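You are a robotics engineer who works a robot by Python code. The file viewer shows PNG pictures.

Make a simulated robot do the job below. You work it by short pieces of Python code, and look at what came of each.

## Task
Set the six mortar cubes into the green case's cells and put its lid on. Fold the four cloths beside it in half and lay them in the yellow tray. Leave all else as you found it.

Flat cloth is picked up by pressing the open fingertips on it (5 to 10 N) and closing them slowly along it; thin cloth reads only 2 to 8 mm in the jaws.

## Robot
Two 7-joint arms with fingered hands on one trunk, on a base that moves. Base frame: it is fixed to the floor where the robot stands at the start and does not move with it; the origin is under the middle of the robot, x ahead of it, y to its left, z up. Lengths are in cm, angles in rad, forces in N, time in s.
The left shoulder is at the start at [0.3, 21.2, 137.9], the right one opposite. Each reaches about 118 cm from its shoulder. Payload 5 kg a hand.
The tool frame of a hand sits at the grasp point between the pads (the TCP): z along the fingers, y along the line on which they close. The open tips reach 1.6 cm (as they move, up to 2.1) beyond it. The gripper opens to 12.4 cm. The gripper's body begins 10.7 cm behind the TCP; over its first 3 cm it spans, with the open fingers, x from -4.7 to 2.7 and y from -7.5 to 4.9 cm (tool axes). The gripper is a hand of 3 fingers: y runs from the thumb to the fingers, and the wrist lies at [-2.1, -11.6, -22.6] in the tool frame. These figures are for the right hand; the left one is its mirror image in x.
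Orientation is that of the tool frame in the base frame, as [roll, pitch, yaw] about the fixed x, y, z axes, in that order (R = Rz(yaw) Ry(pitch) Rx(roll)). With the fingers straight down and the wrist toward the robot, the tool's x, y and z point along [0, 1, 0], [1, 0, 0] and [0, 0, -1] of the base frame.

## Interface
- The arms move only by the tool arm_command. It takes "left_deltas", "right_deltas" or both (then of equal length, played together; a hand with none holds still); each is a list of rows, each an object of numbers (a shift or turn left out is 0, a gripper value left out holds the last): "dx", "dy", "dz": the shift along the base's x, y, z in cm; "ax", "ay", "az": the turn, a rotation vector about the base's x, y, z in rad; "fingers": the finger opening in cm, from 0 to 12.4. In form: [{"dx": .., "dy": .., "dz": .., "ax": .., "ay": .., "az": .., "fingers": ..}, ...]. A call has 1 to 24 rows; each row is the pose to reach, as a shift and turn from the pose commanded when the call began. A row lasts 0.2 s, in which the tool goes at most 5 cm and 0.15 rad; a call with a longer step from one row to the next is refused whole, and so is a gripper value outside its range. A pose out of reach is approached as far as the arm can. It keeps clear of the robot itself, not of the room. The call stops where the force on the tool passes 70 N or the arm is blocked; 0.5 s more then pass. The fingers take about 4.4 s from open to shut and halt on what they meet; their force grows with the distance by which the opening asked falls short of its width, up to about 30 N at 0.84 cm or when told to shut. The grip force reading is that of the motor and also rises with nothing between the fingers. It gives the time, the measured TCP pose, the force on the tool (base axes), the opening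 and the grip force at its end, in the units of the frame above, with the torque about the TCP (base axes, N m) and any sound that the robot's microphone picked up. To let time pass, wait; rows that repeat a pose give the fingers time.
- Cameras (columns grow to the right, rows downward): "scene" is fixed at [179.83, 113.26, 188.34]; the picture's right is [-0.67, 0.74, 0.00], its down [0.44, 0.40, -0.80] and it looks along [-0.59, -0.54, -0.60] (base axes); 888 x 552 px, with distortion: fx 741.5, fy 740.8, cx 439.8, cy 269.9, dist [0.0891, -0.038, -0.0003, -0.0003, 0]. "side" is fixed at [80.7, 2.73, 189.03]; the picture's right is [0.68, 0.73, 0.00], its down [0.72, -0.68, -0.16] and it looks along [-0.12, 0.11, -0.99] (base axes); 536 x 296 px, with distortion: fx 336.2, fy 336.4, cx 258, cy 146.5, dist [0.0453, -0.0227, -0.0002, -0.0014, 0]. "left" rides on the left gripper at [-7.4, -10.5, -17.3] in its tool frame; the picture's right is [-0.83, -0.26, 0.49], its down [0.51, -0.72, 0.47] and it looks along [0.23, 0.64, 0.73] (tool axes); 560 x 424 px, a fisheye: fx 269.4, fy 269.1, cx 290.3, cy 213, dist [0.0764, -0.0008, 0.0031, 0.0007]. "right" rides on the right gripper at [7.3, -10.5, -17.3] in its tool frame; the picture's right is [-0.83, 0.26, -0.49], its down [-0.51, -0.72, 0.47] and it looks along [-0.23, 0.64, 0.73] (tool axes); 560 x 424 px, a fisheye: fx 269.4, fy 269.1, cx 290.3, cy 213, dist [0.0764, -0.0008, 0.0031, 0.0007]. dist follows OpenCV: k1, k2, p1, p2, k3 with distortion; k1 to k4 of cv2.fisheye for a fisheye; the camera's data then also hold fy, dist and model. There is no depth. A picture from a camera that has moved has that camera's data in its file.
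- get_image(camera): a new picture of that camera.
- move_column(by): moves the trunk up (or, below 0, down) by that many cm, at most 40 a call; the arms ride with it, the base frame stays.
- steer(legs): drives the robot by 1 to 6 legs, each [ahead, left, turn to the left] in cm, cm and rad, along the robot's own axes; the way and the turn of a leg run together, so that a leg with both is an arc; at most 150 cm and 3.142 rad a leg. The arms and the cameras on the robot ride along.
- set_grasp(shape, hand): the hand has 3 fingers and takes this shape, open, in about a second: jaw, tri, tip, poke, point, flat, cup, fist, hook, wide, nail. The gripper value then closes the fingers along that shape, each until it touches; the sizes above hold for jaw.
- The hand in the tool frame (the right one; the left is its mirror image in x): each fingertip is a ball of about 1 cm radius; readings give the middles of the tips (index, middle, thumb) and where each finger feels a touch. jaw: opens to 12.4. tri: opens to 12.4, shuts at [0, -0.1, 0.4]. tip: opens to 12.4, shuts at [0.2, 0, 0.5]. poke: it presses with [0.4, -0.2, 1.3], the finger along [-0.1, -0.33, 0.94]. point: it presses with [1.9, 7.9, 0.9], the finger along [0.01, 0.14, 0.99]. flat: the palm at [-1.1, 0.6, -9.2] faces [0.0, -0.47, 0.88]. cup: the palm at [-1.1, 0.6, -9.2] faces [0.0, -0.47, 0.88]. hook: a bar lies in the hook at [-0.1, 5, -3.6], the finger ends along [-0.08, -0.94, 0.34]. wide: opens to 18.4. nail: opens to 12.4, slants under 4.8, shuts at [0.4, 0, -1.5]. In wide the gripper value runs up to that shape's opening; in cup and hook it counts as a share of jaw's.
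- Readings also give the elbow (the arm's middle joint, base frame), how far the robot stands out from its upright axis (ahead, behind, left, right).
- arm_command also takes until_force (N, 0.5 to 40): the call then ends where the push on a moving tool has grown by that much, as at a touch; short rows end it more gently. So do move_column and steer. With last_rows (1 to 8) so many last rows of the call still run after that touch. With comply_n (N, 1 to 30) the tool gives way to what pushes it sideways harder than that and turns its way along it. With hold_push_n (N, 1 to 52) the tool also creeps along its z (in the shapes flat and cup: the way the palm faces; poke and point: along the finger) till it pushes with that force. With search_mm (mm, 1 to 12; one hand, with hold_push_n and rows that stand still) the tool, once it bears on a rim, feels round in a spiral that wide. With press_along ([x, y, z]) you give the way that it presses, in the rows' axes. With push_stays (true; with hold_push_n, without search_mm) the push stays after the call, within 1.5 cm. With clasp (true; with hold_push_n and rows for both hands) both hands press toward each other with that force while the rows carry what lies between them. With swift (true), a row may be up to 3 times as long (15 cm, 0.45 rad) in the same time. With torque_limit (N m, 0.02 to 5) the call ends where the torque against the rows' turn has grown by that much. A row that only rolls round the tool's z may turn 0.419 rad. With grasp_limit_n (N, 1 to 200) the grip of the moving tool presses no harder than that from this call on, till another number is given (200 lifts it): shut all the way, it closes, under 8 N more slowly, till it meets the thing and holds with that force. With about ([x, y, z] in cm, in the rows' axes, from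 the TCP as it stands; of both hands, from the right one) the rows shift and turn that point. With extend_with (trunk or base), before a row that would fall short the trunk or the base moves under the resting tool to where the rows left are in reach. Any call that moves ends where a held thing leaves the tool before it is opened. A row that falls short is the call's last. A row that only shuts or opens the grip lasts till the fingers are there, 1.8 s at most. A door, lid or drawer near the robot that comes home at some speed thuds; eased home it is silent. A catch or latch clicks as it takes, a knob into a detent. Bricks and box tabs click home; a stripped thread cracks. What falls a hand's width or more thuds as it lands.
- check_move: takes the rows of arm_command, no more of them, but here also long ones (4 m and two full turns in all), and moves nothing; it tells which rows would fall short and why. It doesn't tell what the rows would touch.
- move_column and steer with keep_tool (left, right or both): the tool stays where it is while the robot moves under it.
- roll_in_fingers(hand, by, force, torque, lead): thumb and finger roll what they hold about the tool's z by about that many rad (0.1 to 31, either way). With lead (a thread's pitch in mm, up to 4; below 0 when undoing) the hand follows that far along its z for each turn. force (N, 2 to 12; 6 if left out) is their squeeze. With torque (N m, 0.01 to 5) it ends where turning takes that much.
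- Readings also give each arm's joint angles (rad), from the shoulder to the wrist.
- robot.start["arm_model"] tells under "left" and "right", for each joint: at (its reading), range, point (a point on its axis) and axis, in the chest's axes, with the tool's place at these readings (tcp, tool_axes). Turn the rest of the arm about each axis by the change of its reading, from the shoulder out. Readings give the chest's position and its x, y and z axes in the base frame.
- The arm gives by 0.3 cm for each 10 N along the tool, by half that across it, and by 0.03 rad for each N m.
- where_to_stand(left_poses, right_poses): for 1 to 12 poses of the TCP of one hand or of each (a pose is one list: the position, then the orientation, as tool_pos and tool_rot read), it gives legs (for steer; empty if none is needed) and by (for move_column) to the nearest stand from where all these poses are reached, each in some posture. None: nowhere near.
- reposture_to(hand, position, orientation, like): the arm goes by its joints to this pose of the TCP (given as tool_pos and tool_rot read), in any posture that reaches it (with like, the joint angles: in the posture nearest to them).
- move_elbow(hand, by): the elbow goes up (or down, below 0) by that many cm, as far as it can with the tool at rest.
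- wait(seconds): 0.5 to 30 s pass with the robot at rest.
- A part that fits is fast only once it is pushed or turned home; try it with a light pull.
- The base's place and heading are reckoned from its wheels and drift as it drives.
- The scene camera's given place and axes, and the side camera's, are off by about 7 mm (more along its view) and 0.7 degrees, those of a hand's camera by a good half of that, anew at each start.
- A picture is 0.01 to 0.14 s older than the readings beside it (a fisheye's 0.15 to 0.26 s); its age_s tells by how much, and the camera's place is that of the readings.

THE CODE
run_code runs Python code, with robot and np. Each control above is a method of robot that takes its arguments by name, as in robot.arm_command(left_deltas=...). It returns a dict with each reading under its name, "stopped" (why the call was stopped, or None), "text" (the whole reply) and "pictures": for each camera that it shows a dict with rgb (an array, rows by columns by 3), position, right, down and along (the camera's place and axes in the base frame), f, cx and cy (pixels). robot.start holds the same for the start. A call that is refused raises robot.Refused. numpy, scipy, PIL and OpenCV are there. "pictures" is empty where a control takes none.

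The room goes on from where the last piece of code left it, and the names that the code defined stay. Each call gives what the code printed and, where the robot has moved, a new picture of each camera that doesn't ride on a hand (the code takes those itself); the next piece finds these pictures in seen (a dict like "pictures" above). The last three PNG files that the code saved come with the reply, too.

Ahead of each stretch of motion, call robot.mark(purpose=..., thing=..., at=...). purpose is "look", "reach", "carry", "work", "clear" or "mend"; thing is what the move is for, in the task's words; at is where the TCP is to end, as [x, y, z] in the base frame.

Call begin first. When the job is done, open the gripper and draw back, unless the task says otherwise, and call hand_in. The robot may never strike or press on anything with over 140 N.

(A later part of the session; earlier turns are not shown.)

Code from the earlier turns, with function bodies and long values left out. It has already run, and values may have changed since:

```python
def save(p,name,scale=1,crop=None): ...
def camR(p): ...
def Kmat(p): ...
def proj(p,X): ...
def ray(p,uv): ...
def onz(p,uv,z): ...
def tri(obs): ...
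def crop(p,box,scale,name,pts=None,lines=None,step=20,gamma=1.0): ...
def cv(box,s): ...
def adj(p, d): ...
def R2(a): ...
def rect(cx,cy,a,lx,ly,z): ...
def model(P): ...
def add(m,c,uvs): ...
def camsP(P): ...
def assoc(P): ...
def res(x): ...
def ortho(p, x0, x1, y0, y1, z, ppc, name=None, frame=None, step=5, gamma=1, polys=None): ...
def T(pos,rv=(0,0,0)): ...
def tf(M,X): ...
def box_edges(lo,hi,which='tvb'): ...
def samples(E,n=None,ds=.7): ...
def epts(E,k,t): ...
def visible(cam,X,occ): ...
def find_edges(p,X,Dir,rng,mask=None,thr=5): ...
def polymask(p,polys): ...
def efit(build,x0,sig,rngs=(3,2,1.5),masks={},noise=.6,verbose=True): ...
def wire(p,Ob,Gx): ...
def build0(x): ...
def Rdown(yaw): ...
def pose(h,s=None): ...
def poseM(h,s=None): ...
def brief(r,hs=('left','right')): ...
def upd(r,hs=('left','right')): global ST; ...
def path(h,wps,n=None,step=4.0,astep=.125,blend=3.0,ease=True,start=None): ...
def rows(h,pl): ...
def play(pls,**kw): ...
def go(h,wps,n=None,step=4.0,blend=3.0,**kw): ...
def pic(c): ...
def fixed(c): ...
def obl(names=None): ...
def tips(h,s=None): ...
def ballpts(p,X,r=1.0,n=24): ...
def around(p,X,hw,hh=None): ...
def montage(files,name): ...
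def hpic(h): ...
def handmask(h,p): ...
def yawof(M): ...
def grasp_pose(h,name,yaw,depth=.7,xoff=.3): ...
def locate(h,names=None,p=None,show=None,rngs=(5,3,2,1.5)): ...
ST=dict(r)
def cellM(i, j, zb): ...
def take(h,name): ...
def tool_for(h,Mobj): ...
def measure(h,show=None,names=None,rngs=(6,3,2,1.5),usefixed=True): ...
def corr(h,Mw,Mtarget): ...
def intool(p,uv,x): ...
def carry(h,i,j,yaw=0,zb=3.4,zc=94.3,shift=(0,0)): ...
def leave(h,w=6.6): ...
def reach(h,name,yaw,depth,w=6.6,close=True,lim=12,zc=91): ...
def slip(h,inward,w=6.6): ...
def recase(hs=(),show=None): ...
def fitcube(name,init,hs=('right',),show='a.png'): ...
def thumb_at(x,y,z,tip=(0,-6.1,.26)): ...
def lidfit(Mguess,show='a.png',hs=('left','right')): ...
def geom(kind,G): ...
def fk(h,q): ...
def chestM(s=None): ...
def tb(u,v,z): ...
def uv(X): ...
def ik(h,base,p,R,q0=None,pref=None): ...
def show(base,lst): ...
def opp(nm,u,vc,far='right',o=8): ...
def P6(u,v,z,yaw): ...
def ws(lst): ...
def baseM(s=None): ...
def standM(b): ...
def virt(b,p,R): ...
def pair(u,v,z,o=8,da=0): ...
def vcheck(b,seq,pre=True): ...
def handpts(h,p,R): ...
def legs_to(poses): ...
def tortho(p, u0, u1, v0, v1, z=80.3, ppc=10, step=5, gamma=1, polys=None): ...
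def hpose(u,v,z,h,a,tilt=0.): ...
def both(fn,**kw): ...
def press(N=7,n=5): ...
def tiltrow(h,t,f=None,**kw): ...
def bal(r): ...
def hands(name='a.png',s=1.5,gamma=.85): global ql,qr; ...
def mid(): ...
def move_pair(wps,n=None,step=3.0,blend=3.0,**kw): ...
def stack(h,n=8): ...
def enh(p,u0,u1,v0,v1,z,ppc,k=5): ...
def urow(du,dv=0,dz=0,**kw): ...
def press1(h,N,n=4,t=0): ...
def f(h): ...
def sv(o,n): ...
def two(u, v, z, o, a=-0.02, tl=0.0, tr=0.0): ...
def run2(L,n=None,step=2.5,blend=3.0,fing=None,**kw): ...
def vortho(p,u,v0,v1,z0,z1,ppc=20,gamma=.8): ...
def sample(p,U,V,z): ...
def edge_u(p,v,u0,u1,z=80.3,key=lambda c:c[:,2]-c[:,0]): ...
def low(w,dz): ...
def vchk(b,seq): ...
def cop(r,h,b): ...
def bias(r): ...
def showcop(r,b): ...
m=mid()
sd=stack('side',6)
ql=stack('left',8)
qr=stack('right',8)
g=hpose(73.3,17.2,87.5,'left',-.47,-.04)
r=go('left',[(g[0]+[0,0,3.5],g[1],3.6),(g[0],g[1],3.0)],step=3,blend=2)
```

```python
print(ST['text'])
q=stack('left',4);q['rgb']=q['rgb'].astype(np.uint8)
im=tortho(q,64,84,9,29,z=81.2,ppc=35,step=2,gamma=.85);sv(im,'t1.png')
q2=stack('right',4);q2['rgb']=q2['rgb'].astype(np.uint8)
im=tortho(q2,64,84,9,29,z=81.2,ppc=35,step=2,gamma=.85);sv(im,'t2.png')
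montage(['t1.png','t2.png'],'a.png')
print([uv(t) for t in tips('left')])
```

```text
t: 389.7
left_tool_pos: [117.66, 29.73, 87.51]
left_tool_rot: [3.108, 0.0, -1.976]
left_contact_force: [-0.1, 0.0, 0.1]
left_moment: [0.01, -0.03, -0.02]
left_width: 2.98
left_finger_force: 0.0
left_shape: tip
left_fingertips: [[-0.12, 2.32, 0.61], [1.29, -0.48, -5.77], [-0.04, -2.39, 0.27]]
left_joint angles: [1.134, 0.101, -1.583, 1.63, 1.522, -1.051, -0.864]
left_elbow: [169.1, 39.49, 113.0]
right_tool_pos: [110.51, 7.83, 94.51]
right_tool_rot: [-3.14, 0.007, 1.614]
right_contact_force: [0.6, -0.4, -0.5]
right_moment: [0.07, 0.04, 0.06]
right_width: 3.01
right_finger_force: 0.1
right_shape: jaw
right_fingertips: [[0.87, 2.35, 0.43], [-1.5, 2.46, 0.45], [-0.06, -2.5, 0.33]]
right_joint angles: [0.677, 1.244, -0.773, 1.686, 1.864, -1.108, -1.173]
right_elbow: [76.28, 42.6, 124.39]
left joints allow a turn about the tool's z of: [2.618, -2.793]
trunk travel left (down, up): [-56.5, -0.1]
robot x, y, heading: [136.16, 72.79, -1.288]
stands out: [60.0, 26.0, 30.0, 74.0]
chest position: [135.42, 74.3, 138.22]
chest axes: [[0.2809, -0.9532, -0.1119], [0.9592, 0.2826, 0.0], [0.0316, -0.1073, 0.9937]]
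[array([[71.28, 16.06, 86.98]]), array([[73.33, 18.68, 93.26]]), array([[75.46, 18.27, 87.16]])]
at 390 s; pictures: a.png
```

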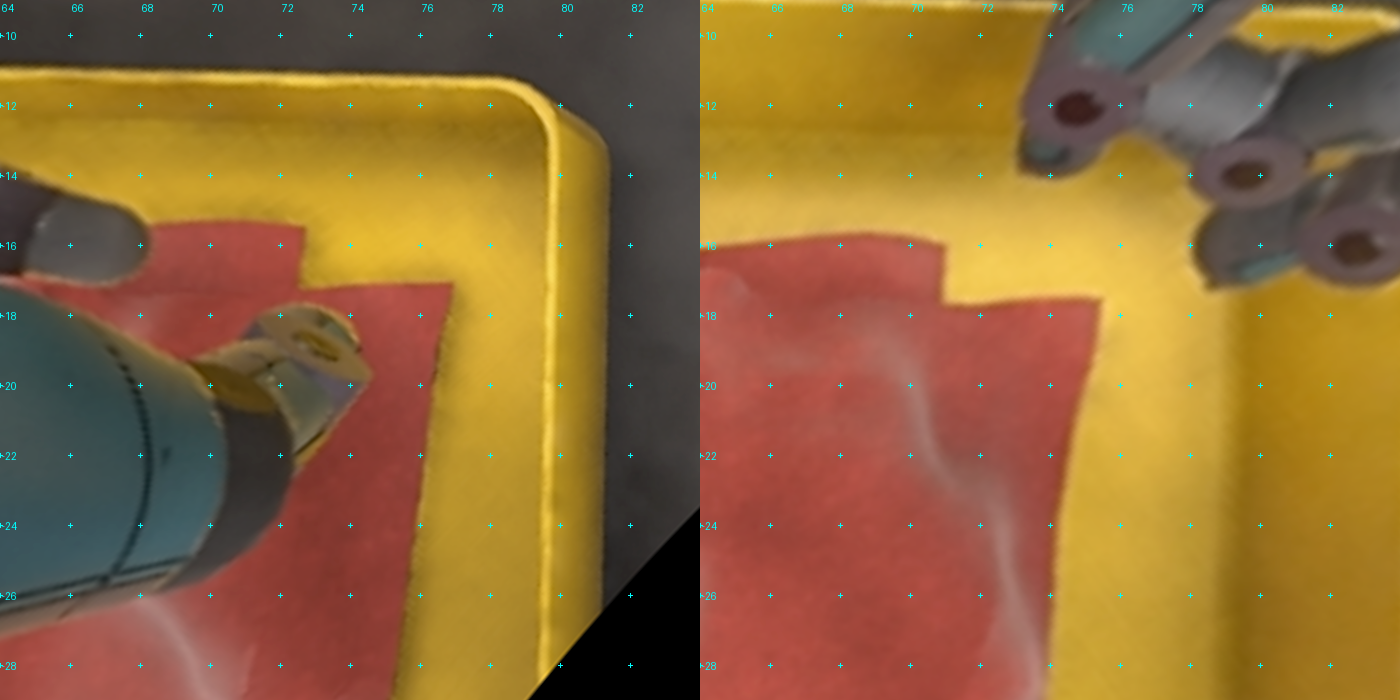

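```python
P,Rr=hpose(73.5,17.25,82.6,'left',-0.47,-0.06)
robot.mark(purpose="mend",thing="red cloth: bring its near corners together",at=[float(x) for x in P])
r=go('left',[(P,Rr,3.0)],step=2.0,until_force=6)
print(r['stopped']);B0=bias(r);print(B0['left'])
if not r['stopped']:
    r=press1('left',5,n=5);print(r['stopped']);showcop(r,B0)
print([uv(t) for t in tips('left')])
hands()
```

```text
t 392.8 stopped None base [136.16, 72.79, -1.288]
  left [117.83, 29.74, 82.64] [3.079, 0.005, -1.976] F [0.3, 0.3, 0.2] M [-0.06, 0.03, 0.02] w 2.8 ff 0.2 elb [168.6, 41.2, 110.2] q [1.066, 0.103, -1.59, 1.553, 1.525, -1.021, -0.963]
  extra {"left joints allow a turn about the tool's z of": [2.443, -2.967]}
None
(array([0.3, 0.3, 0.2]), array([-0.06,  0.03,  0.02]))
t 394.0 stopped None base [136.16, 72.79, -1.288]
  left [117.81, 29.78, 82.31] [3.082, 0.005, -1.976] F [1.0, 1.0, 5.4] M [-0.17, -0.1, 0.07] w 2.82 ff 0.1 elb [168.5, 41.3, 110.09] q [1.063, 0.099, -1.593, 1.548, 1.522, -1.019, -0.965]
  extra {'left_mean force': [0.46, 0.57, 2.73], 'left_touch': [None, None, [-0.45, -3.02, 1.67]], 'right_mean force': [0.59, -0.29, -0.49], "left joints allow a turn about the tool's z of": [2.443, -2.967]}
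left tips [[-0.05, 2.55, 0.45], [1.32, -0.38, -5.67], [0.02, -2.6, 0.39]] F [-1.34 -0.2  -5.42] M [ 0.16  0.12 -0.06] centre of push y -2.9
right tips [[0.87, 2.35, 0.43], [-1.5, 2.46, 0.45], [-0.06, -2.5, 0.33]] F [-0.33  0.69  0.5 ] M [ 0.06  0.06 -0.06] centre of push y -11.4
None
left push 5.2 M -0.162 centre -3.1 tips [[-0.05, 2.55, 0.45], [1.32, -0.38, -5.67], [0.02, -2.6, 0.39]] [73.47 17.19 82.31]
right push -0.1 M -0.009 centre -1.9 tips [[0.87, 2.35, 0.43], [-1.5, 2.46, 0.45], [-0.06, -2.5, 0.33]] [64.8  38.59 94.46]
[array([[71.2 , 15.98, 82.01]]), array([[73.5 , 18.72, 87.94]]), array([[75.75, 18.37, 81.77]])]
at 394 s; pictures: scene, side, a.png
```

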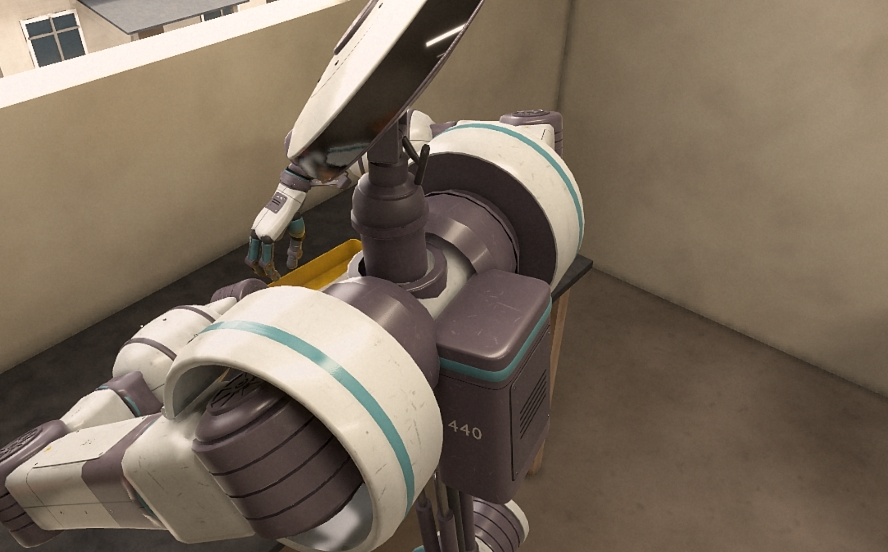

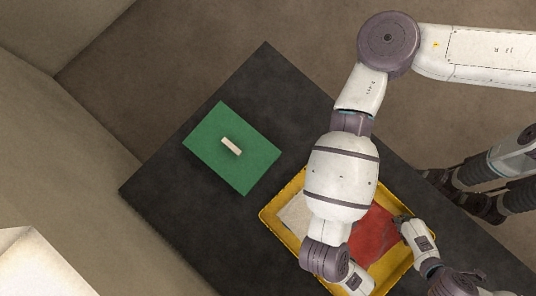

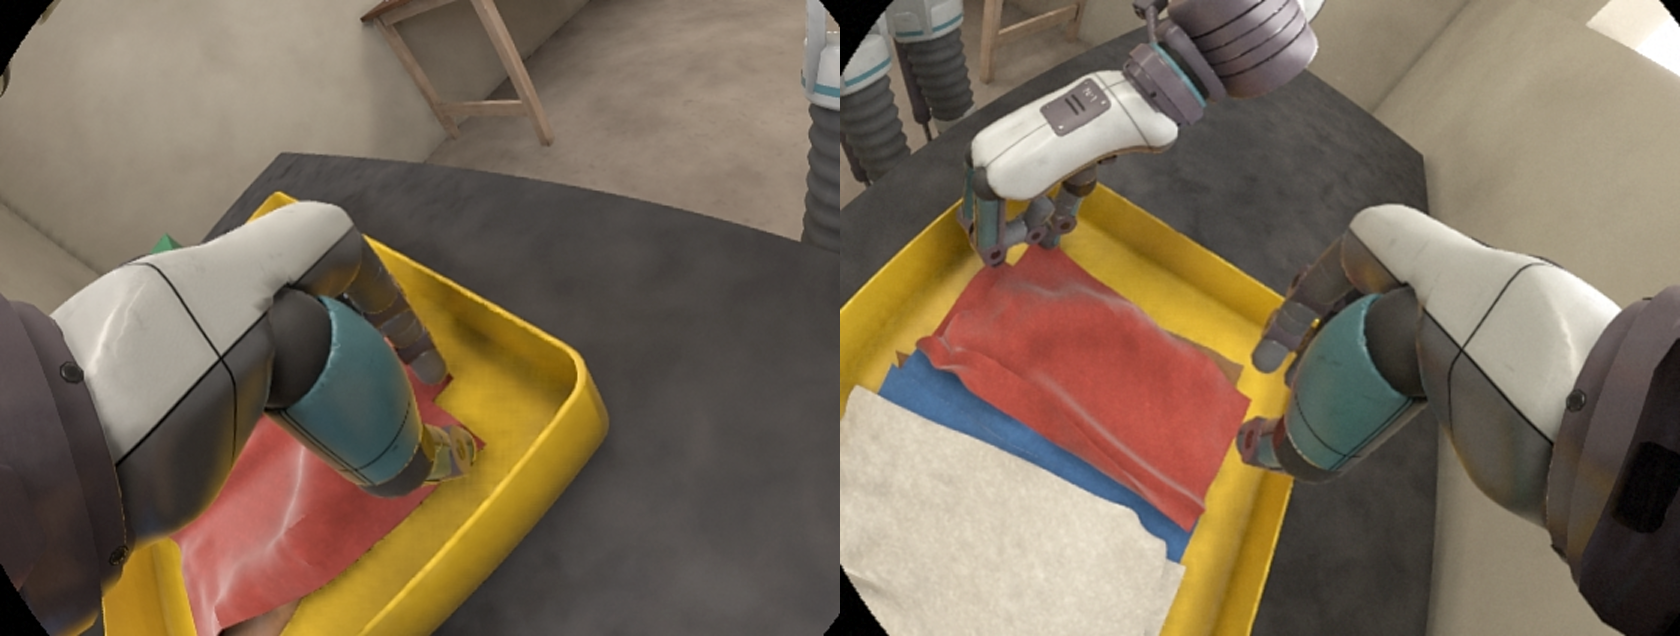

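```python
r=press1('left',6,n=5,t=0.07);print(r['stopped']);showcop(r,B0)
print([uv(t) for t in tips('left')])
qr=hpic('right');crop(qr,(50,100,210,220),6,'a.png',step=0,gamma=.85)
```

```text
t 395.2 stopped None base [136.16, 72.79, -1.288]
  left [117.71, 29.8, 82.23] [-3.14, 0.0, -1.976] F [0.1, -0.5, 5.5] M [-0.01, 0.21, 0.05] w 3.06 ff 0.0 elb [167.79, 40.5, 110.89] q [1.086, 0.082, -1.62, 1.56, 1.466, -1.03, -0.901]
  extra {'left_mean force': [0.06, -0.18, 5.43], 'right_mean force': [0.71, -0.04, -0.44], "left joints allow a turn about the tool's z of": [2.443, -2.967]}
left tips [[-0.06, 2.44, 0.52], [1.32, -0.38, -5.67], [0.02, -2.6, 0.39]] F [ 0.42 -0.3  -5.5 ] M [-0.19  0.09 -0.05] centre of push y 3.4
right tips [[0.87, 2.35, 0.43], [-1.5, 2.46, 0.45], [-0.06, -2.5, 0.33]] F [-0.03  0.7   0.4 ] M [ 0.06  0.   -0.03] centre of push y -11.9
None
left push 5.3 M 0.187 centre 3.5 tips [[-0.06, 2.44, 0.52], [1.32, -0.38, -5.67], [0.02, -2.6, 0.39]] [73.37 17.16 82.23]
right push 0.0 M -0.012 centre -2.5 tips [[0.87, 2.35, 0.43], [-1.5, 2.46, 0.45], [-0.06, -2.5, 0.33]] [64.78 38.6  94.47]
[array([[71.22, 16.01, 81.71]]), array([[73.1 , 18.51, 87.9 ]]), array([[75.68, 18.36, 81.84]])]
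at 395 s; pictures: scene, side, a.png
```

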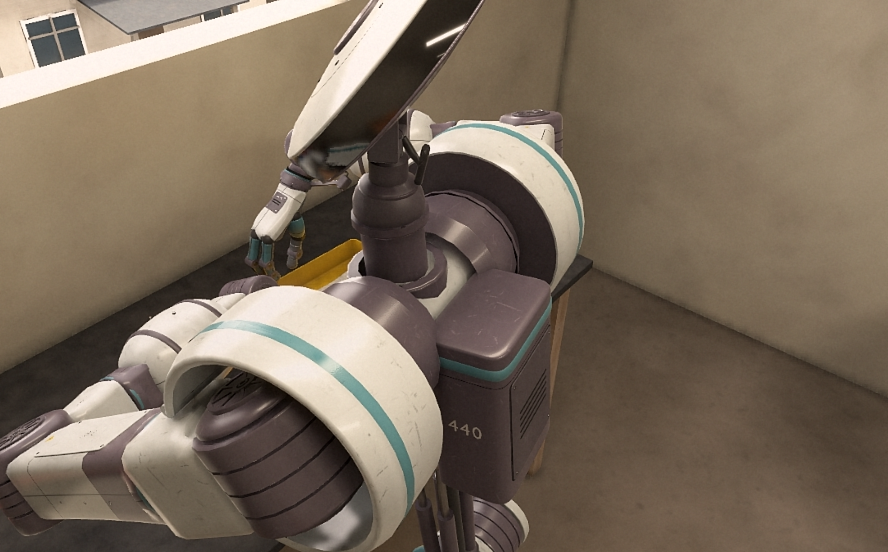

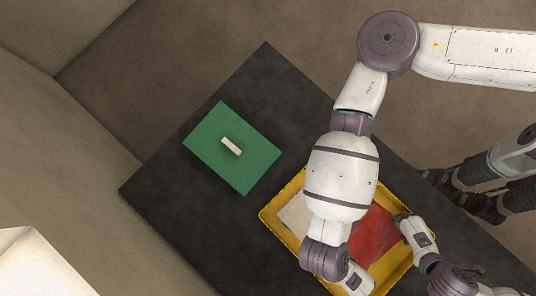

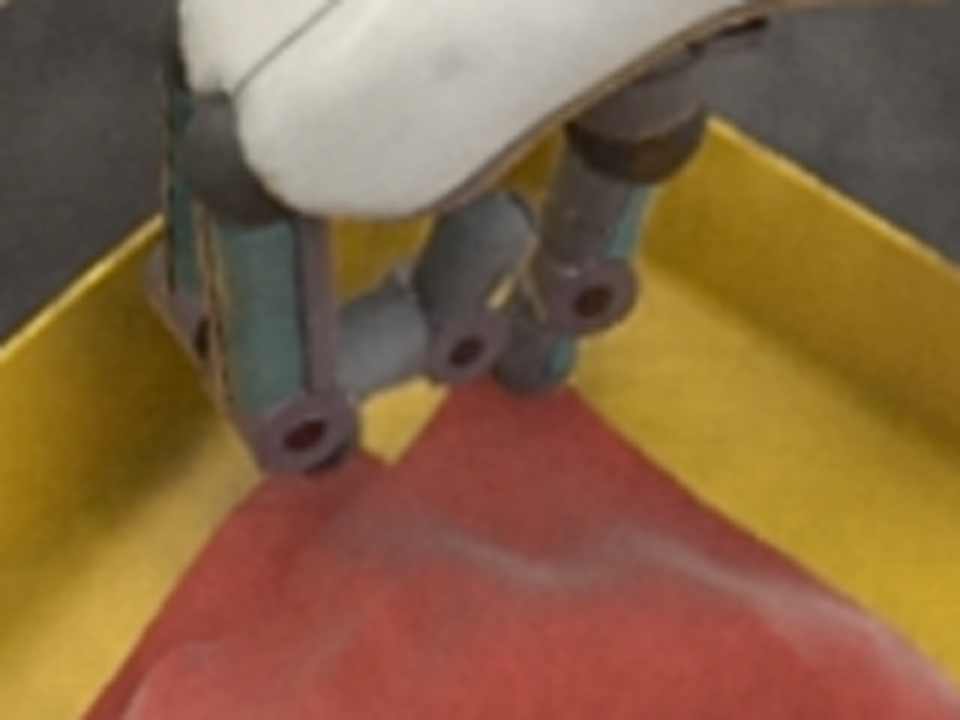

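```python
d=-pose('left')[1].apply([0,1,0]);d[2]=0;d/=np.linalg.norm(d)
L=[]
for o in [2.6,2.2,1.8,1.4]:
    s=(3.0-o)/2
    L+= [tiltrow('left',-0.012,o,dx=float(d[0]*s),dy=float(d[1]*s))]
L+=[L[-1]]*2
r=robot.arm_command(left_deltas=L,hold_push_n=6);upd(r,('left',));print(r['stopped']);showcop(r,B0)
print([uv(t) for t in tips('left')])
qr=hpic('right');crop(qr,(50,100,210,220),5,'t1.png',step=0,gamma=.85)
ql=hpic('left');crop(ql,(230,200,390,320),5,'t2.png',step=0,gamma=.85);montage(['t1.png','t2.png'],'a.png')
```

```text
t 396.9 stopped None base [136.16, 72.79, -1.288]
  left [118.56, 29.44, 82.0] [-3.142, -0.002, -1.976] F [2.0, 0.0, 11.0] M [-0.01, -0.06, 0.0] w 1.31 ff 1.0 elb [168.41, 40.71, 110.81] q [1.084, 0.094, -1.614, 1.557, 1.475, -1.031, -0.923]
  extra {'left_mean force': [1.24, 0.39, 8.85], 'left_touch': [[-0.67, 1.28, 1.55], None, [-0.51, -1.47, 1.49]], 'right_mean force': [0.54, 0.0, -0.32], "left joints allow a turn about the tool's z of": [2.443, -2.967]}
None
left push 10.8 M -0.038 centre -0.4 tips [[-0.28, 1.22, 0.36], [1.17, -0.39, -6.31], [-0.12, -1.09, 0.18]] [74.2  17.58 82.  ]
right push 0.2 M 0.011 centre 2.3 tips [[0.87, 2.35, 0.43], [-1.5, 2.46, 0.45], [-0.06, -2.5, 0.33]] [64.82 38.57 94.44]
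[array([[73.23, 16.78, 81.64]]), array([[74.02, 18.79, 88.31]]), array([[75.22, 17.96, 81.82]])]
at 397 s; pictures: scene, side, a.png
```

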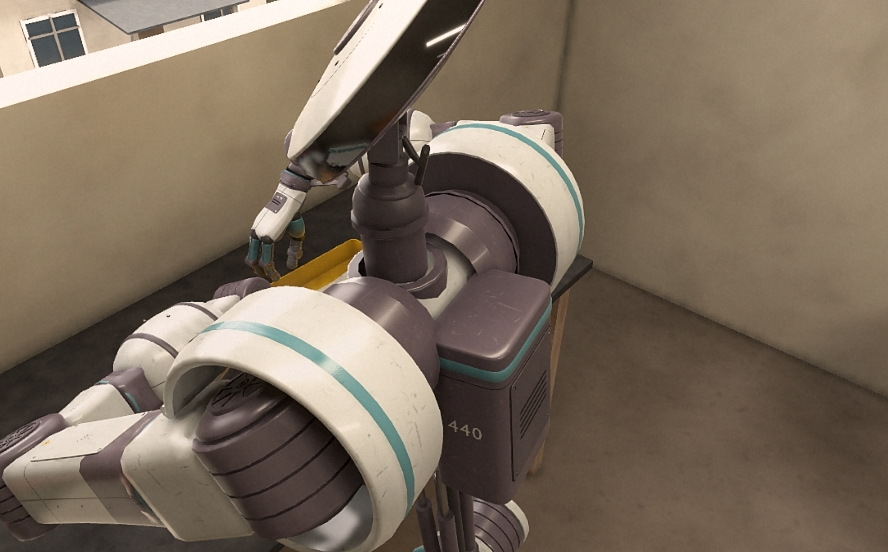

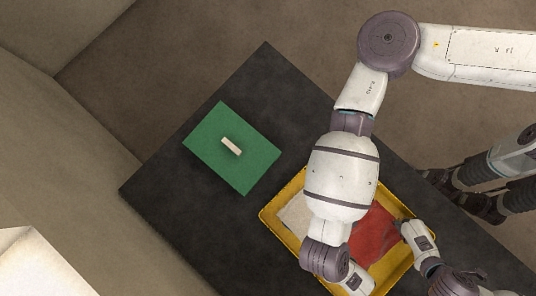

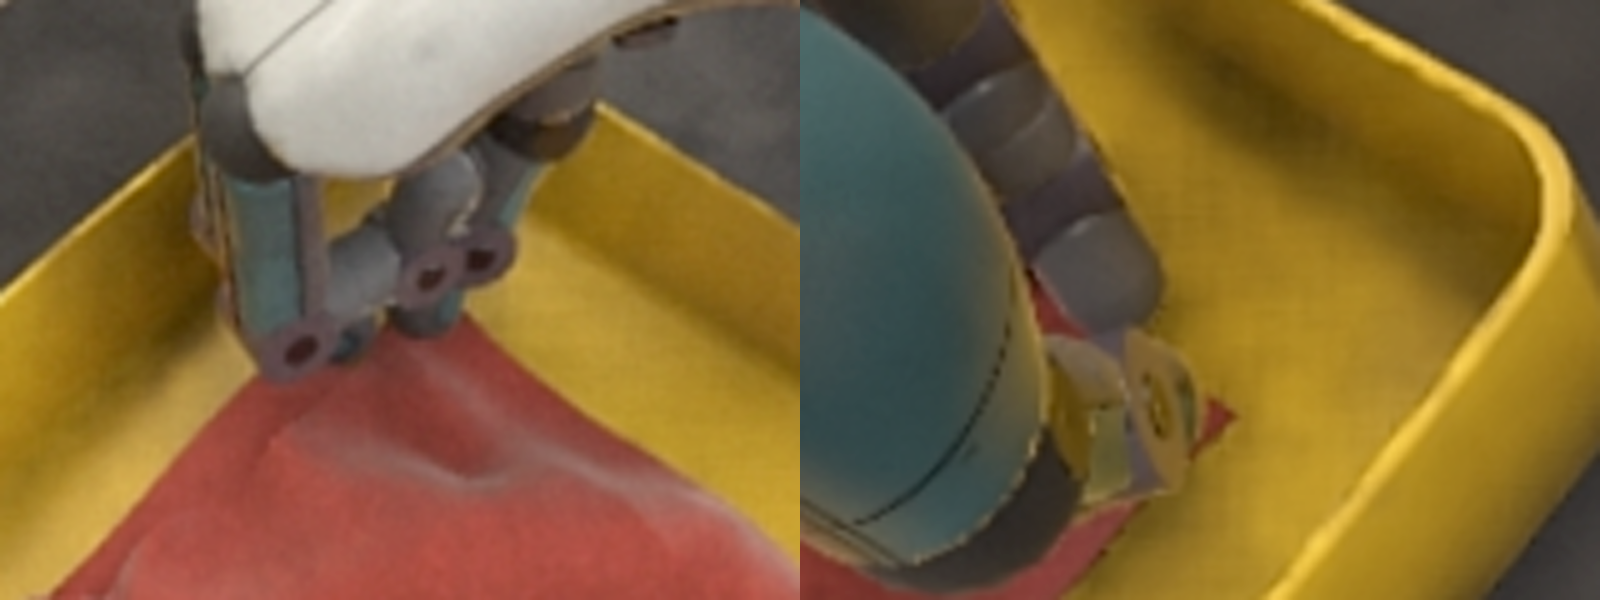

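```python
P0=pose('left')[0]
robot.mark(purpose="clear",thing="red cloth",at=[float(P0[0]),float(P0[1]),float(P0[2]+8)])
L=[dict(dz=.4),dict(dz=.8),dict(dz=1.2,fingers=1.8),dict(dz=1.6,fingers=2.4),dict(dz=2.4,fingers=3.0),dict(dz=4,fingers=3.4),dict(dz=6,fingers=3.8),dict(dz=8,fingers=4.2)]
r=robot.arm_command(left_deltas=L);upd(r,('left',));print(r['stopped'])
q=stack('left',4);q['rgb']=q['rgb'].astype(np.uint8)
im=tortho(q,56,84,9,45,z=81.2,ppc=25,step=2,gamma=.85);sv(im,'t1.png')
q2=stack('right',4);q2['rgb']=q2['rgb'].astype(np.uint8)
im=tortho(q2,56,84,9,45,z=81.2,ppc=25,step=2,gamma=.85);sv(im,'t2.png')
montage(['t1.png','t2.png'],'b.png')
hands()
```

```text
t 399.0 stopped None base [136.16, 72.79, -1.288]
  left [118.53, 29.5, 89.49] [3.14, -0.004, -1.976] F [0.3, 0.5, 0.2] M [-0.08, 0.03, 0.04] w 3.98 ff 0.0 elb [169.59, 39.09, 114.12] q [1.157, 0.11, -1.569, 1.665, 1.503, -1.087, -0.824]
  extra {"left joints allow a turn about the tool's z of": [2.618, -2.793]}
None
at 399 s; pictures: scene, side, b.png, a.png
```

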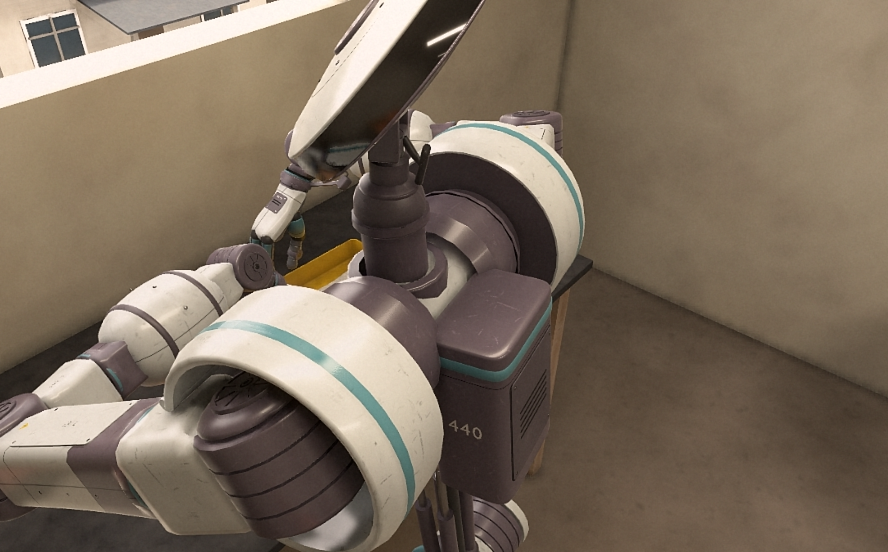

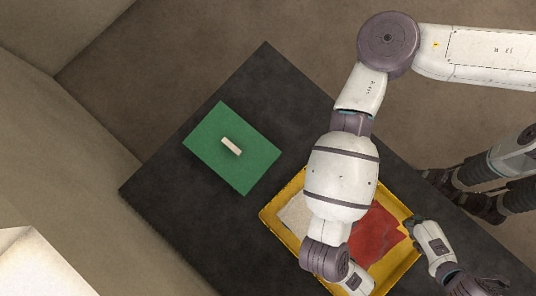

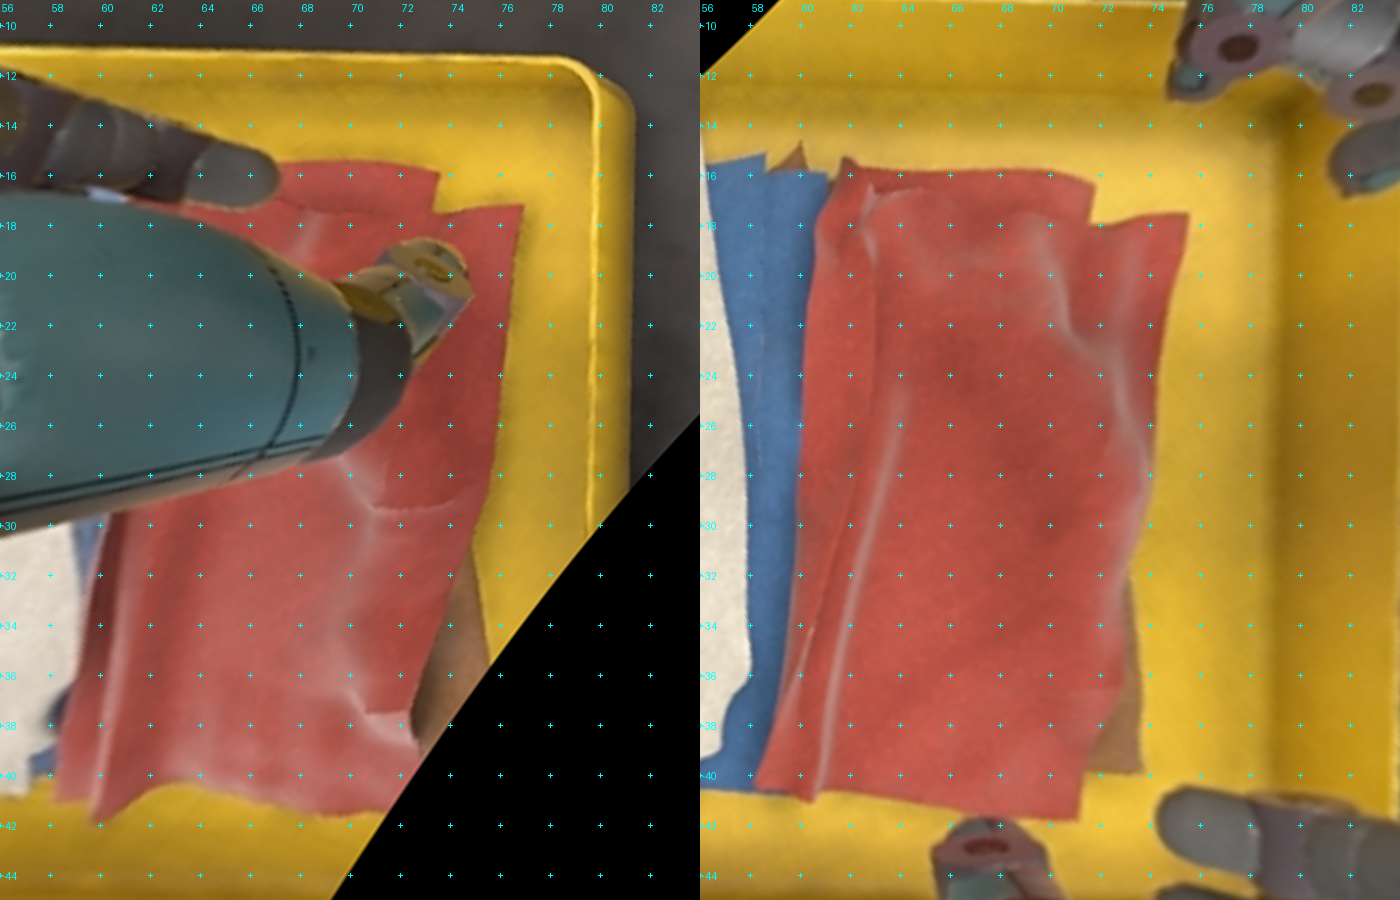

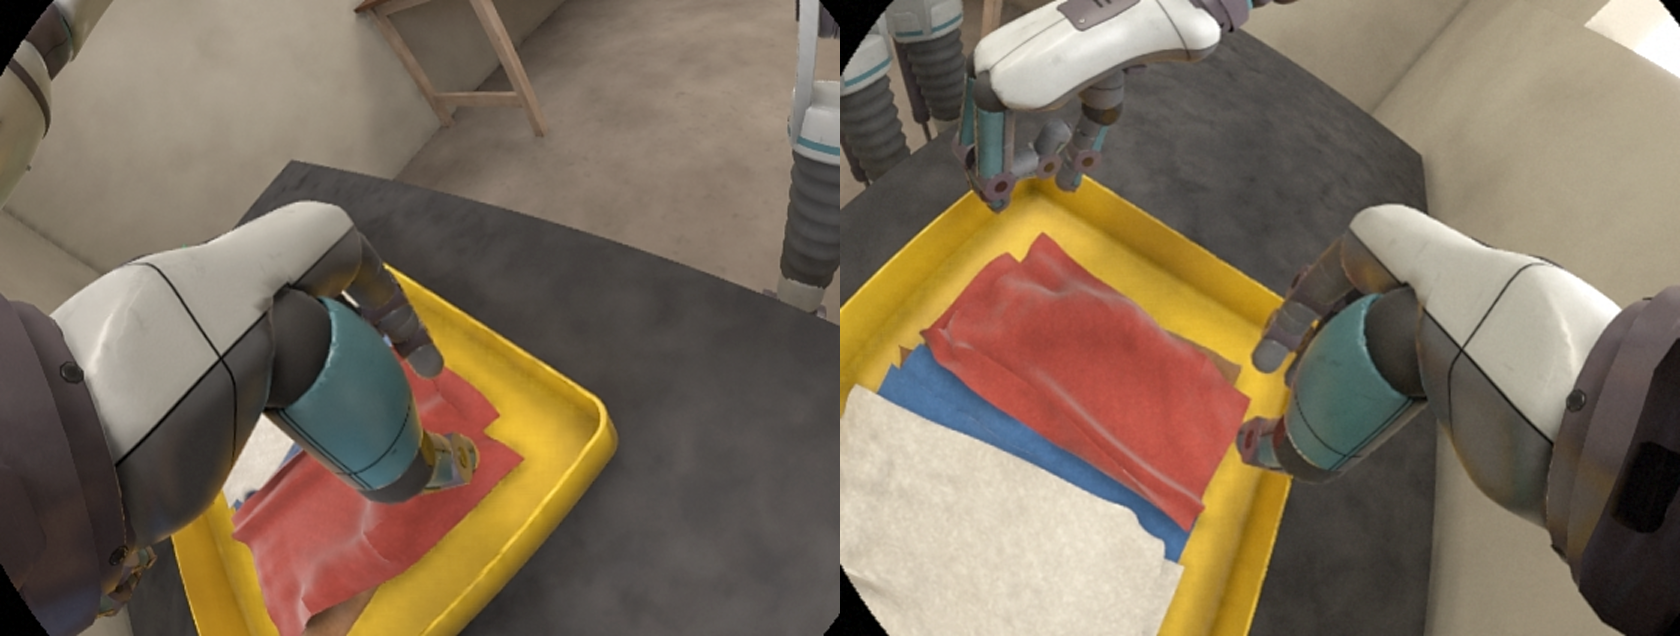

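```python
ia=np.array([70.3,16.25]);th=np.array([75.95,18.15]);c=(ia+th)/2;ang=np.arctan2(*(th-ia)[::-1]);print(c,ang,np.linalg.norm(th-ia))
P1,R1=hpose(c[0]+.05,c[1],85.0,'left',-ang,-0.012);P,Rr=hpose(c[0]+.05,c[1],82.6,'left',-ang,-0.012)
robot.mark(purpose="mend",thing="red cloth: bring its near corners together",at=[float(x) for x in P])
r=go('left',[(P1,R1,4.1),(P,Rr,4.1)],step=2.0,until_force=6)
print(r['stopped']);B0=bias(r);print(B0['left'])
if not r['stopped']:
    r=press1('left',6,n=6);print(r['stopped']);showcop(r,B0)
print([uv(t) for t in tips('left')])
qr=hpic('right');crop(qr,(50,100,210,220),5,'t1.png',step=0,gamma=.85)
ql=hpic('left');crop(ql,(230,200,390,320),5,'t2.png',step=0,gamma=.85);montage(['t1.png','t2.png'],'a.png')
```

```text
[73.12 17.2 ] 0.32440306806964603 5.9609143593915235
t 402.3 stopped None base [136.16, 72.79, -1.288]
  left [117.56, 29.71, 82.67] [3.127, 0.007, -1.838] F [0.0, 0.5, 0.3] M [-0.09, -0.03, 0.01] w 4.11 ff 0.0 elb [169.0, 41.49, 110.19] q [1.063, 0.112, -1.6, 1.604, 1.388, -0.981, -0.747]
  extra {"left joints allow a turn about the tool's z of": [2.618, -2.793]}
None
(array([0. , 0.5, 0.3]), array([-0.09, -0.03,  0.01]))
t 403.7 stopped None base [136.16, 72.79, -1.288]
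  left [117.54, 29.71, 82.16] [3.127, 0.005, -1.838] F [1.2, 0.3, 5.4] M [-0.09, -0.03, 0.07] w 4.18 ff 0.1 elb [168.8, 41.61, 109.91] q [1.058, 0.11, -1.604, 1.595, 1.384, -0.976, -0.75]
  extra {'left_mean force': [0.74, 0.37, 3.57], 'right_mean force': [1.08, 0.18, -0.46], "left joints allow a turn about the tool's z of": [2.618, -2.793]}
left tips [[-0.1, 3.01, 0.49], [1.23, -0.32, -5.76], [0.05, -3.11, 0.33]] F [-0.63 -1.   -5.41] M [ 0.05  0.08 -0.07] centre of push y -1.0
right tips [[0.87, 2.35, 0.43], [-1.5, 2.46, 0.45], [-0.06, -2.5, 0.33]] F [0.15 1.21 0.5 ] M [ 0.14 -0.02 -0.02] centre of push y -28.2
None
left push 5.1 M 0.017 centre 0.3 tips [[-0.1, 3.01, 0.49], [1.23, -0.32, -5.76], [0.05, -3.11, 0.33]] [73.19 17.24 82.16]
right push -0.1 M -0.011 centre -2.2 tips [[0.87, 2.35, 0.43], [-1.5, 2.46, 0.45], [-0.06, -2.5, 0.33]] [64.8  38.59 94.45]
[array([[70.38, 16.16, 81.71]]), array([[73.17, 18.56, 87.91]]), array([[76.11, 18.3 , 81.78]])]
at 404 s; pictures: scene, side, a.png
```

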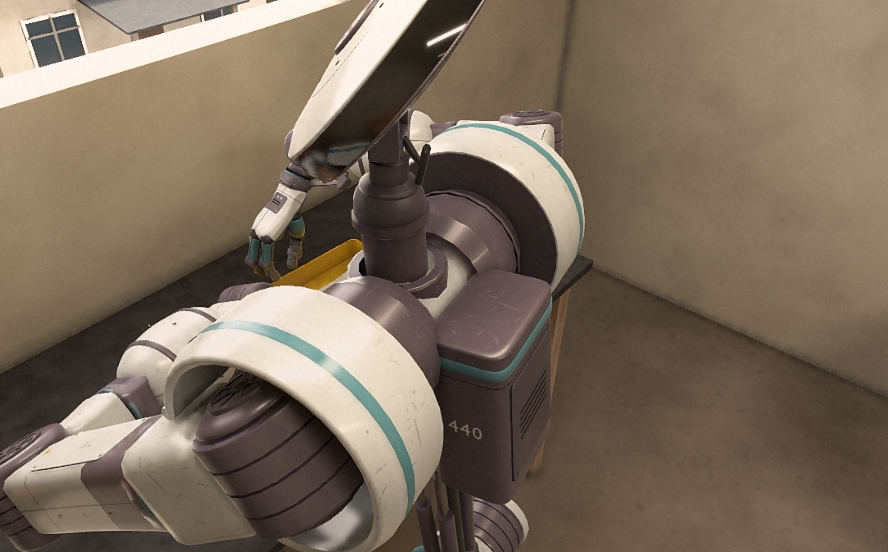

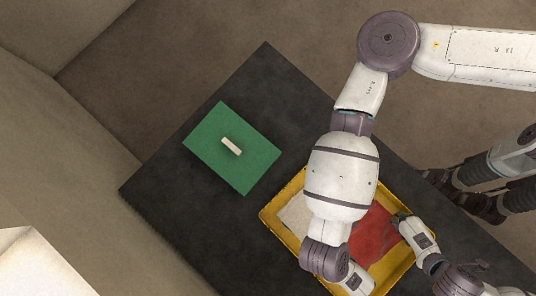

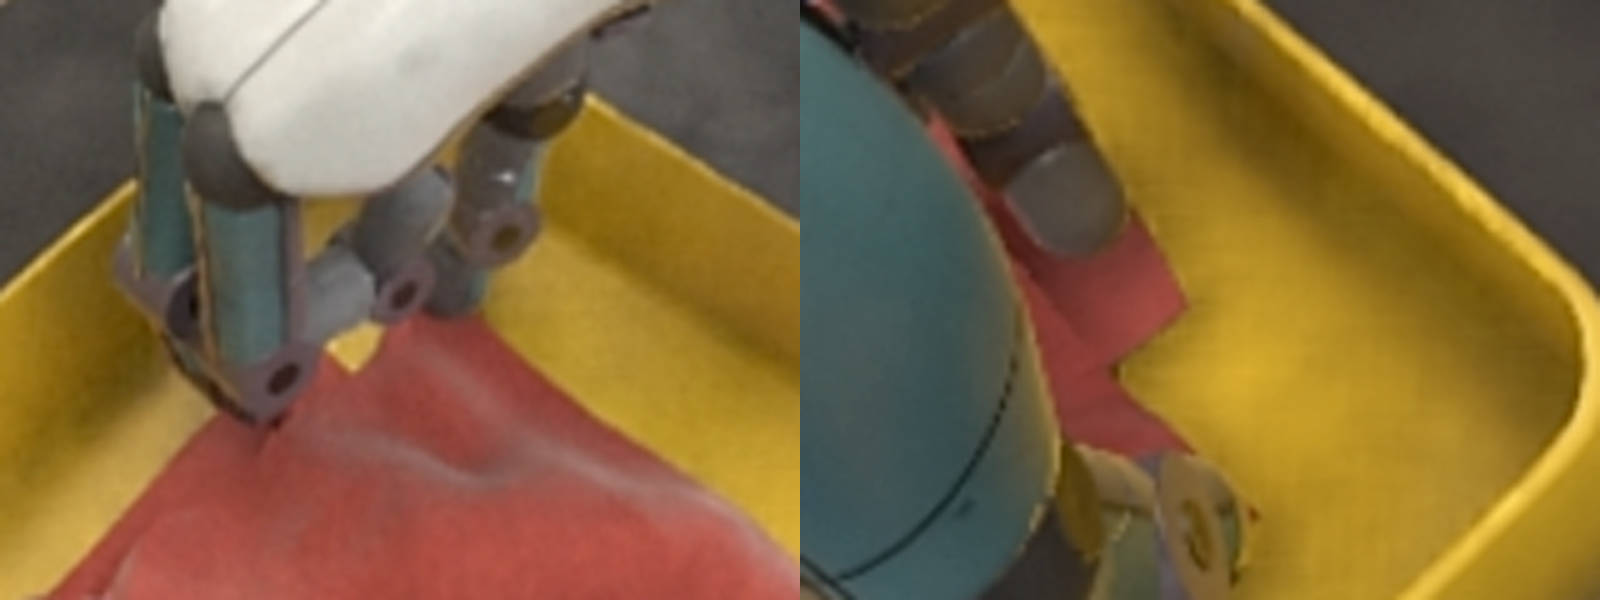

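```python
d=-pose('left')[1].apply([0,1,0]);d[2]=0;d/=np.linalg.norm(d)
L=[]
for o in [3.7,3.3,2.9,2.5,2.1,1.7]:
    s=(4.1-o)/2*1.1
    L+= [tiltrow('left',0,o,dx=float(d[0]*s),dy=float(d[1]*s))]
L+=[L[-1]]*2
r=robot.arm_command(left_deltas=L,hold_push_n=6);upd(r,('left',));print(r['stopped']);showcop(r,B0)
print([uv(t) for t in tips('left')])
qr=hpic('right');crop(qr,(50,100,210,220),5,'t1.png',step=0,gamma=.85)
ql=hpic('left');crop(ql,(230,200,390,320),5,'t2.png',step=0,gamma=.85);montage(['t1.png','t2.png'],'a.png')
```

```text
t 405.8 stopped None base [136.16, 72.79, -1.288]
  left [118.76, 29.41, 81.99] [3.124, 0.007, -1.838] F [0.5, 1.1, 9.2] M [-0.04, 0.04, 0.02] w 1.23 ff 1.0 elb [169.8, 41.99, 109.9] q [1.056, 0.129, -1.595, 1.599, 1.4, -0.977, -0.777]
  extra {'left_mean force': [-0.15, 1.12, 9.31], 'left_touch': [None, None, [-0.43, -1.54, 1.51]], 'right_mean force': [1.13, 0.21, -0.57], "left joints allow a turn about the tool's z of": [2.618, -2.793]}
None
left push 8.9 M 0.083 centre 0.9 tips [[-0.4, 1.0, 0.27], [1.21, -0.39, -6.62], [0.07, -1.14, 0.15]] [74.39 17.62 81.99]
right push -0.0 M -0.01 centre -2.0 tips [[0.87, 2.35, 0.43], [-1.5, 2.46, 0.45], [-0.06, -2.5, 0.33]] [64.83 38.57 94.48]
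[array([[73.57, 16.91, 81.74]]), array([[74.46, 18.97, 88.59]]), array([[75.45, 18.05, 81.82]])]
at 406 s; pictures: scene, side, a.png
```

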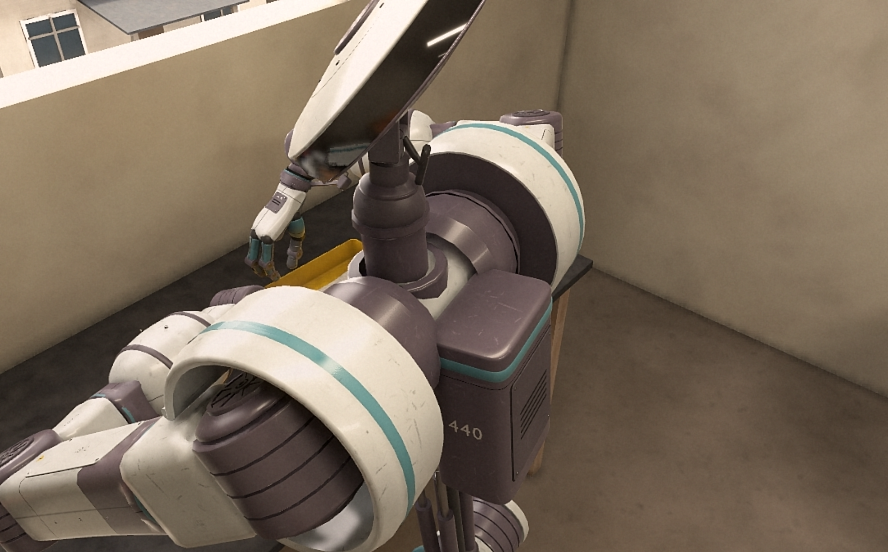

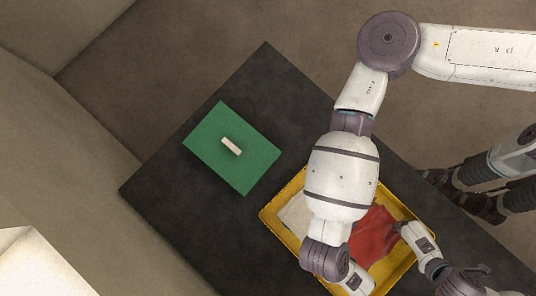

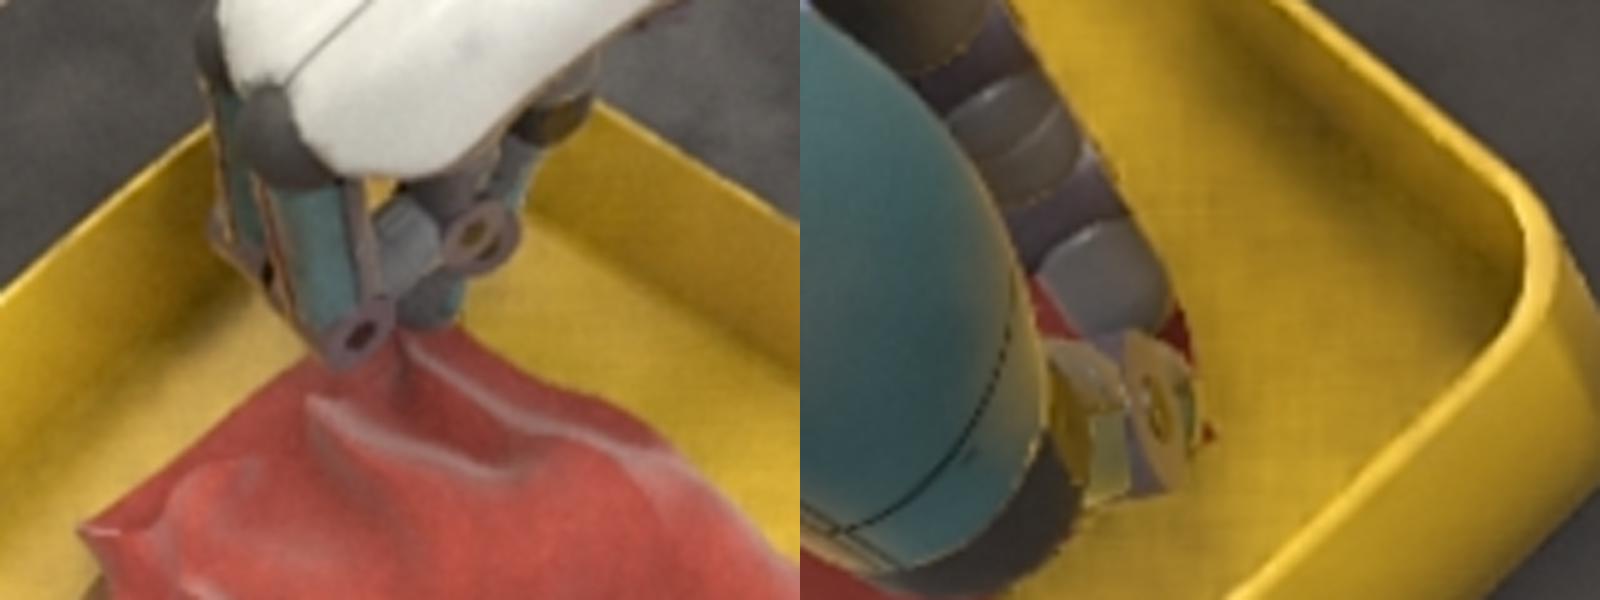

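```python
P0=pose('left')[0]
robot.mark(purpose="clear",thing="red cloth",at=[float(P0[0]),float(P0[1]),float(P0[2]+8)])
L=[dict(dz=.4),dict(dz=.8),dict(dz=1.2,fingers=2.1),dict(dz=1.6,fingers=2.6),dict(dz=2.4,fingers=3.0),dict(dz=4,fingers=3.4),dict(dz=6,fingers=3.8),dict(dz=8,fingers=4.2)]
r=robot.arm_command(left_deltas=L);upd(r,('left',));print(r['stopped'])
q=stack('left',4);q['rgb']=q['rgb'].astype(np.uint8)
im=tortho(q,56,84,9,45,z=81.2,ppc=25,step=2,gamma=.85);sv(im,'t1.png')
q2=stack('right',4);q2['rgb']=q2['rgb'].astype(np.uint8)
im=tortho(q2,56,84,9,45,z=81.2,ppc=25,step=2,gamma=.85);sv(im,'t2.png')
montage(['t1.png','t2.png'],'b.png')
hands()
```

```text
t 407.9 stopped None base [136.16, 72.79, -1.288]
  left [118.81, 29.42, 89.61] [3.126, 0.005, -1.838] F [0.2, 0.1, 0.2] M [-0.02, 0.0, 0.0] w 3.78 ff 0.0 elb [170.89, 40.29, 112.88] q [1.124, 0.143, -1.541, 1.71, 1.415, -1.052, -0.672]
  extra {"left joints allow a turn about the tool's z of": [2.793, -2.269]}
None
at 408 s; pictures: scene, side, b.png, a.png
```

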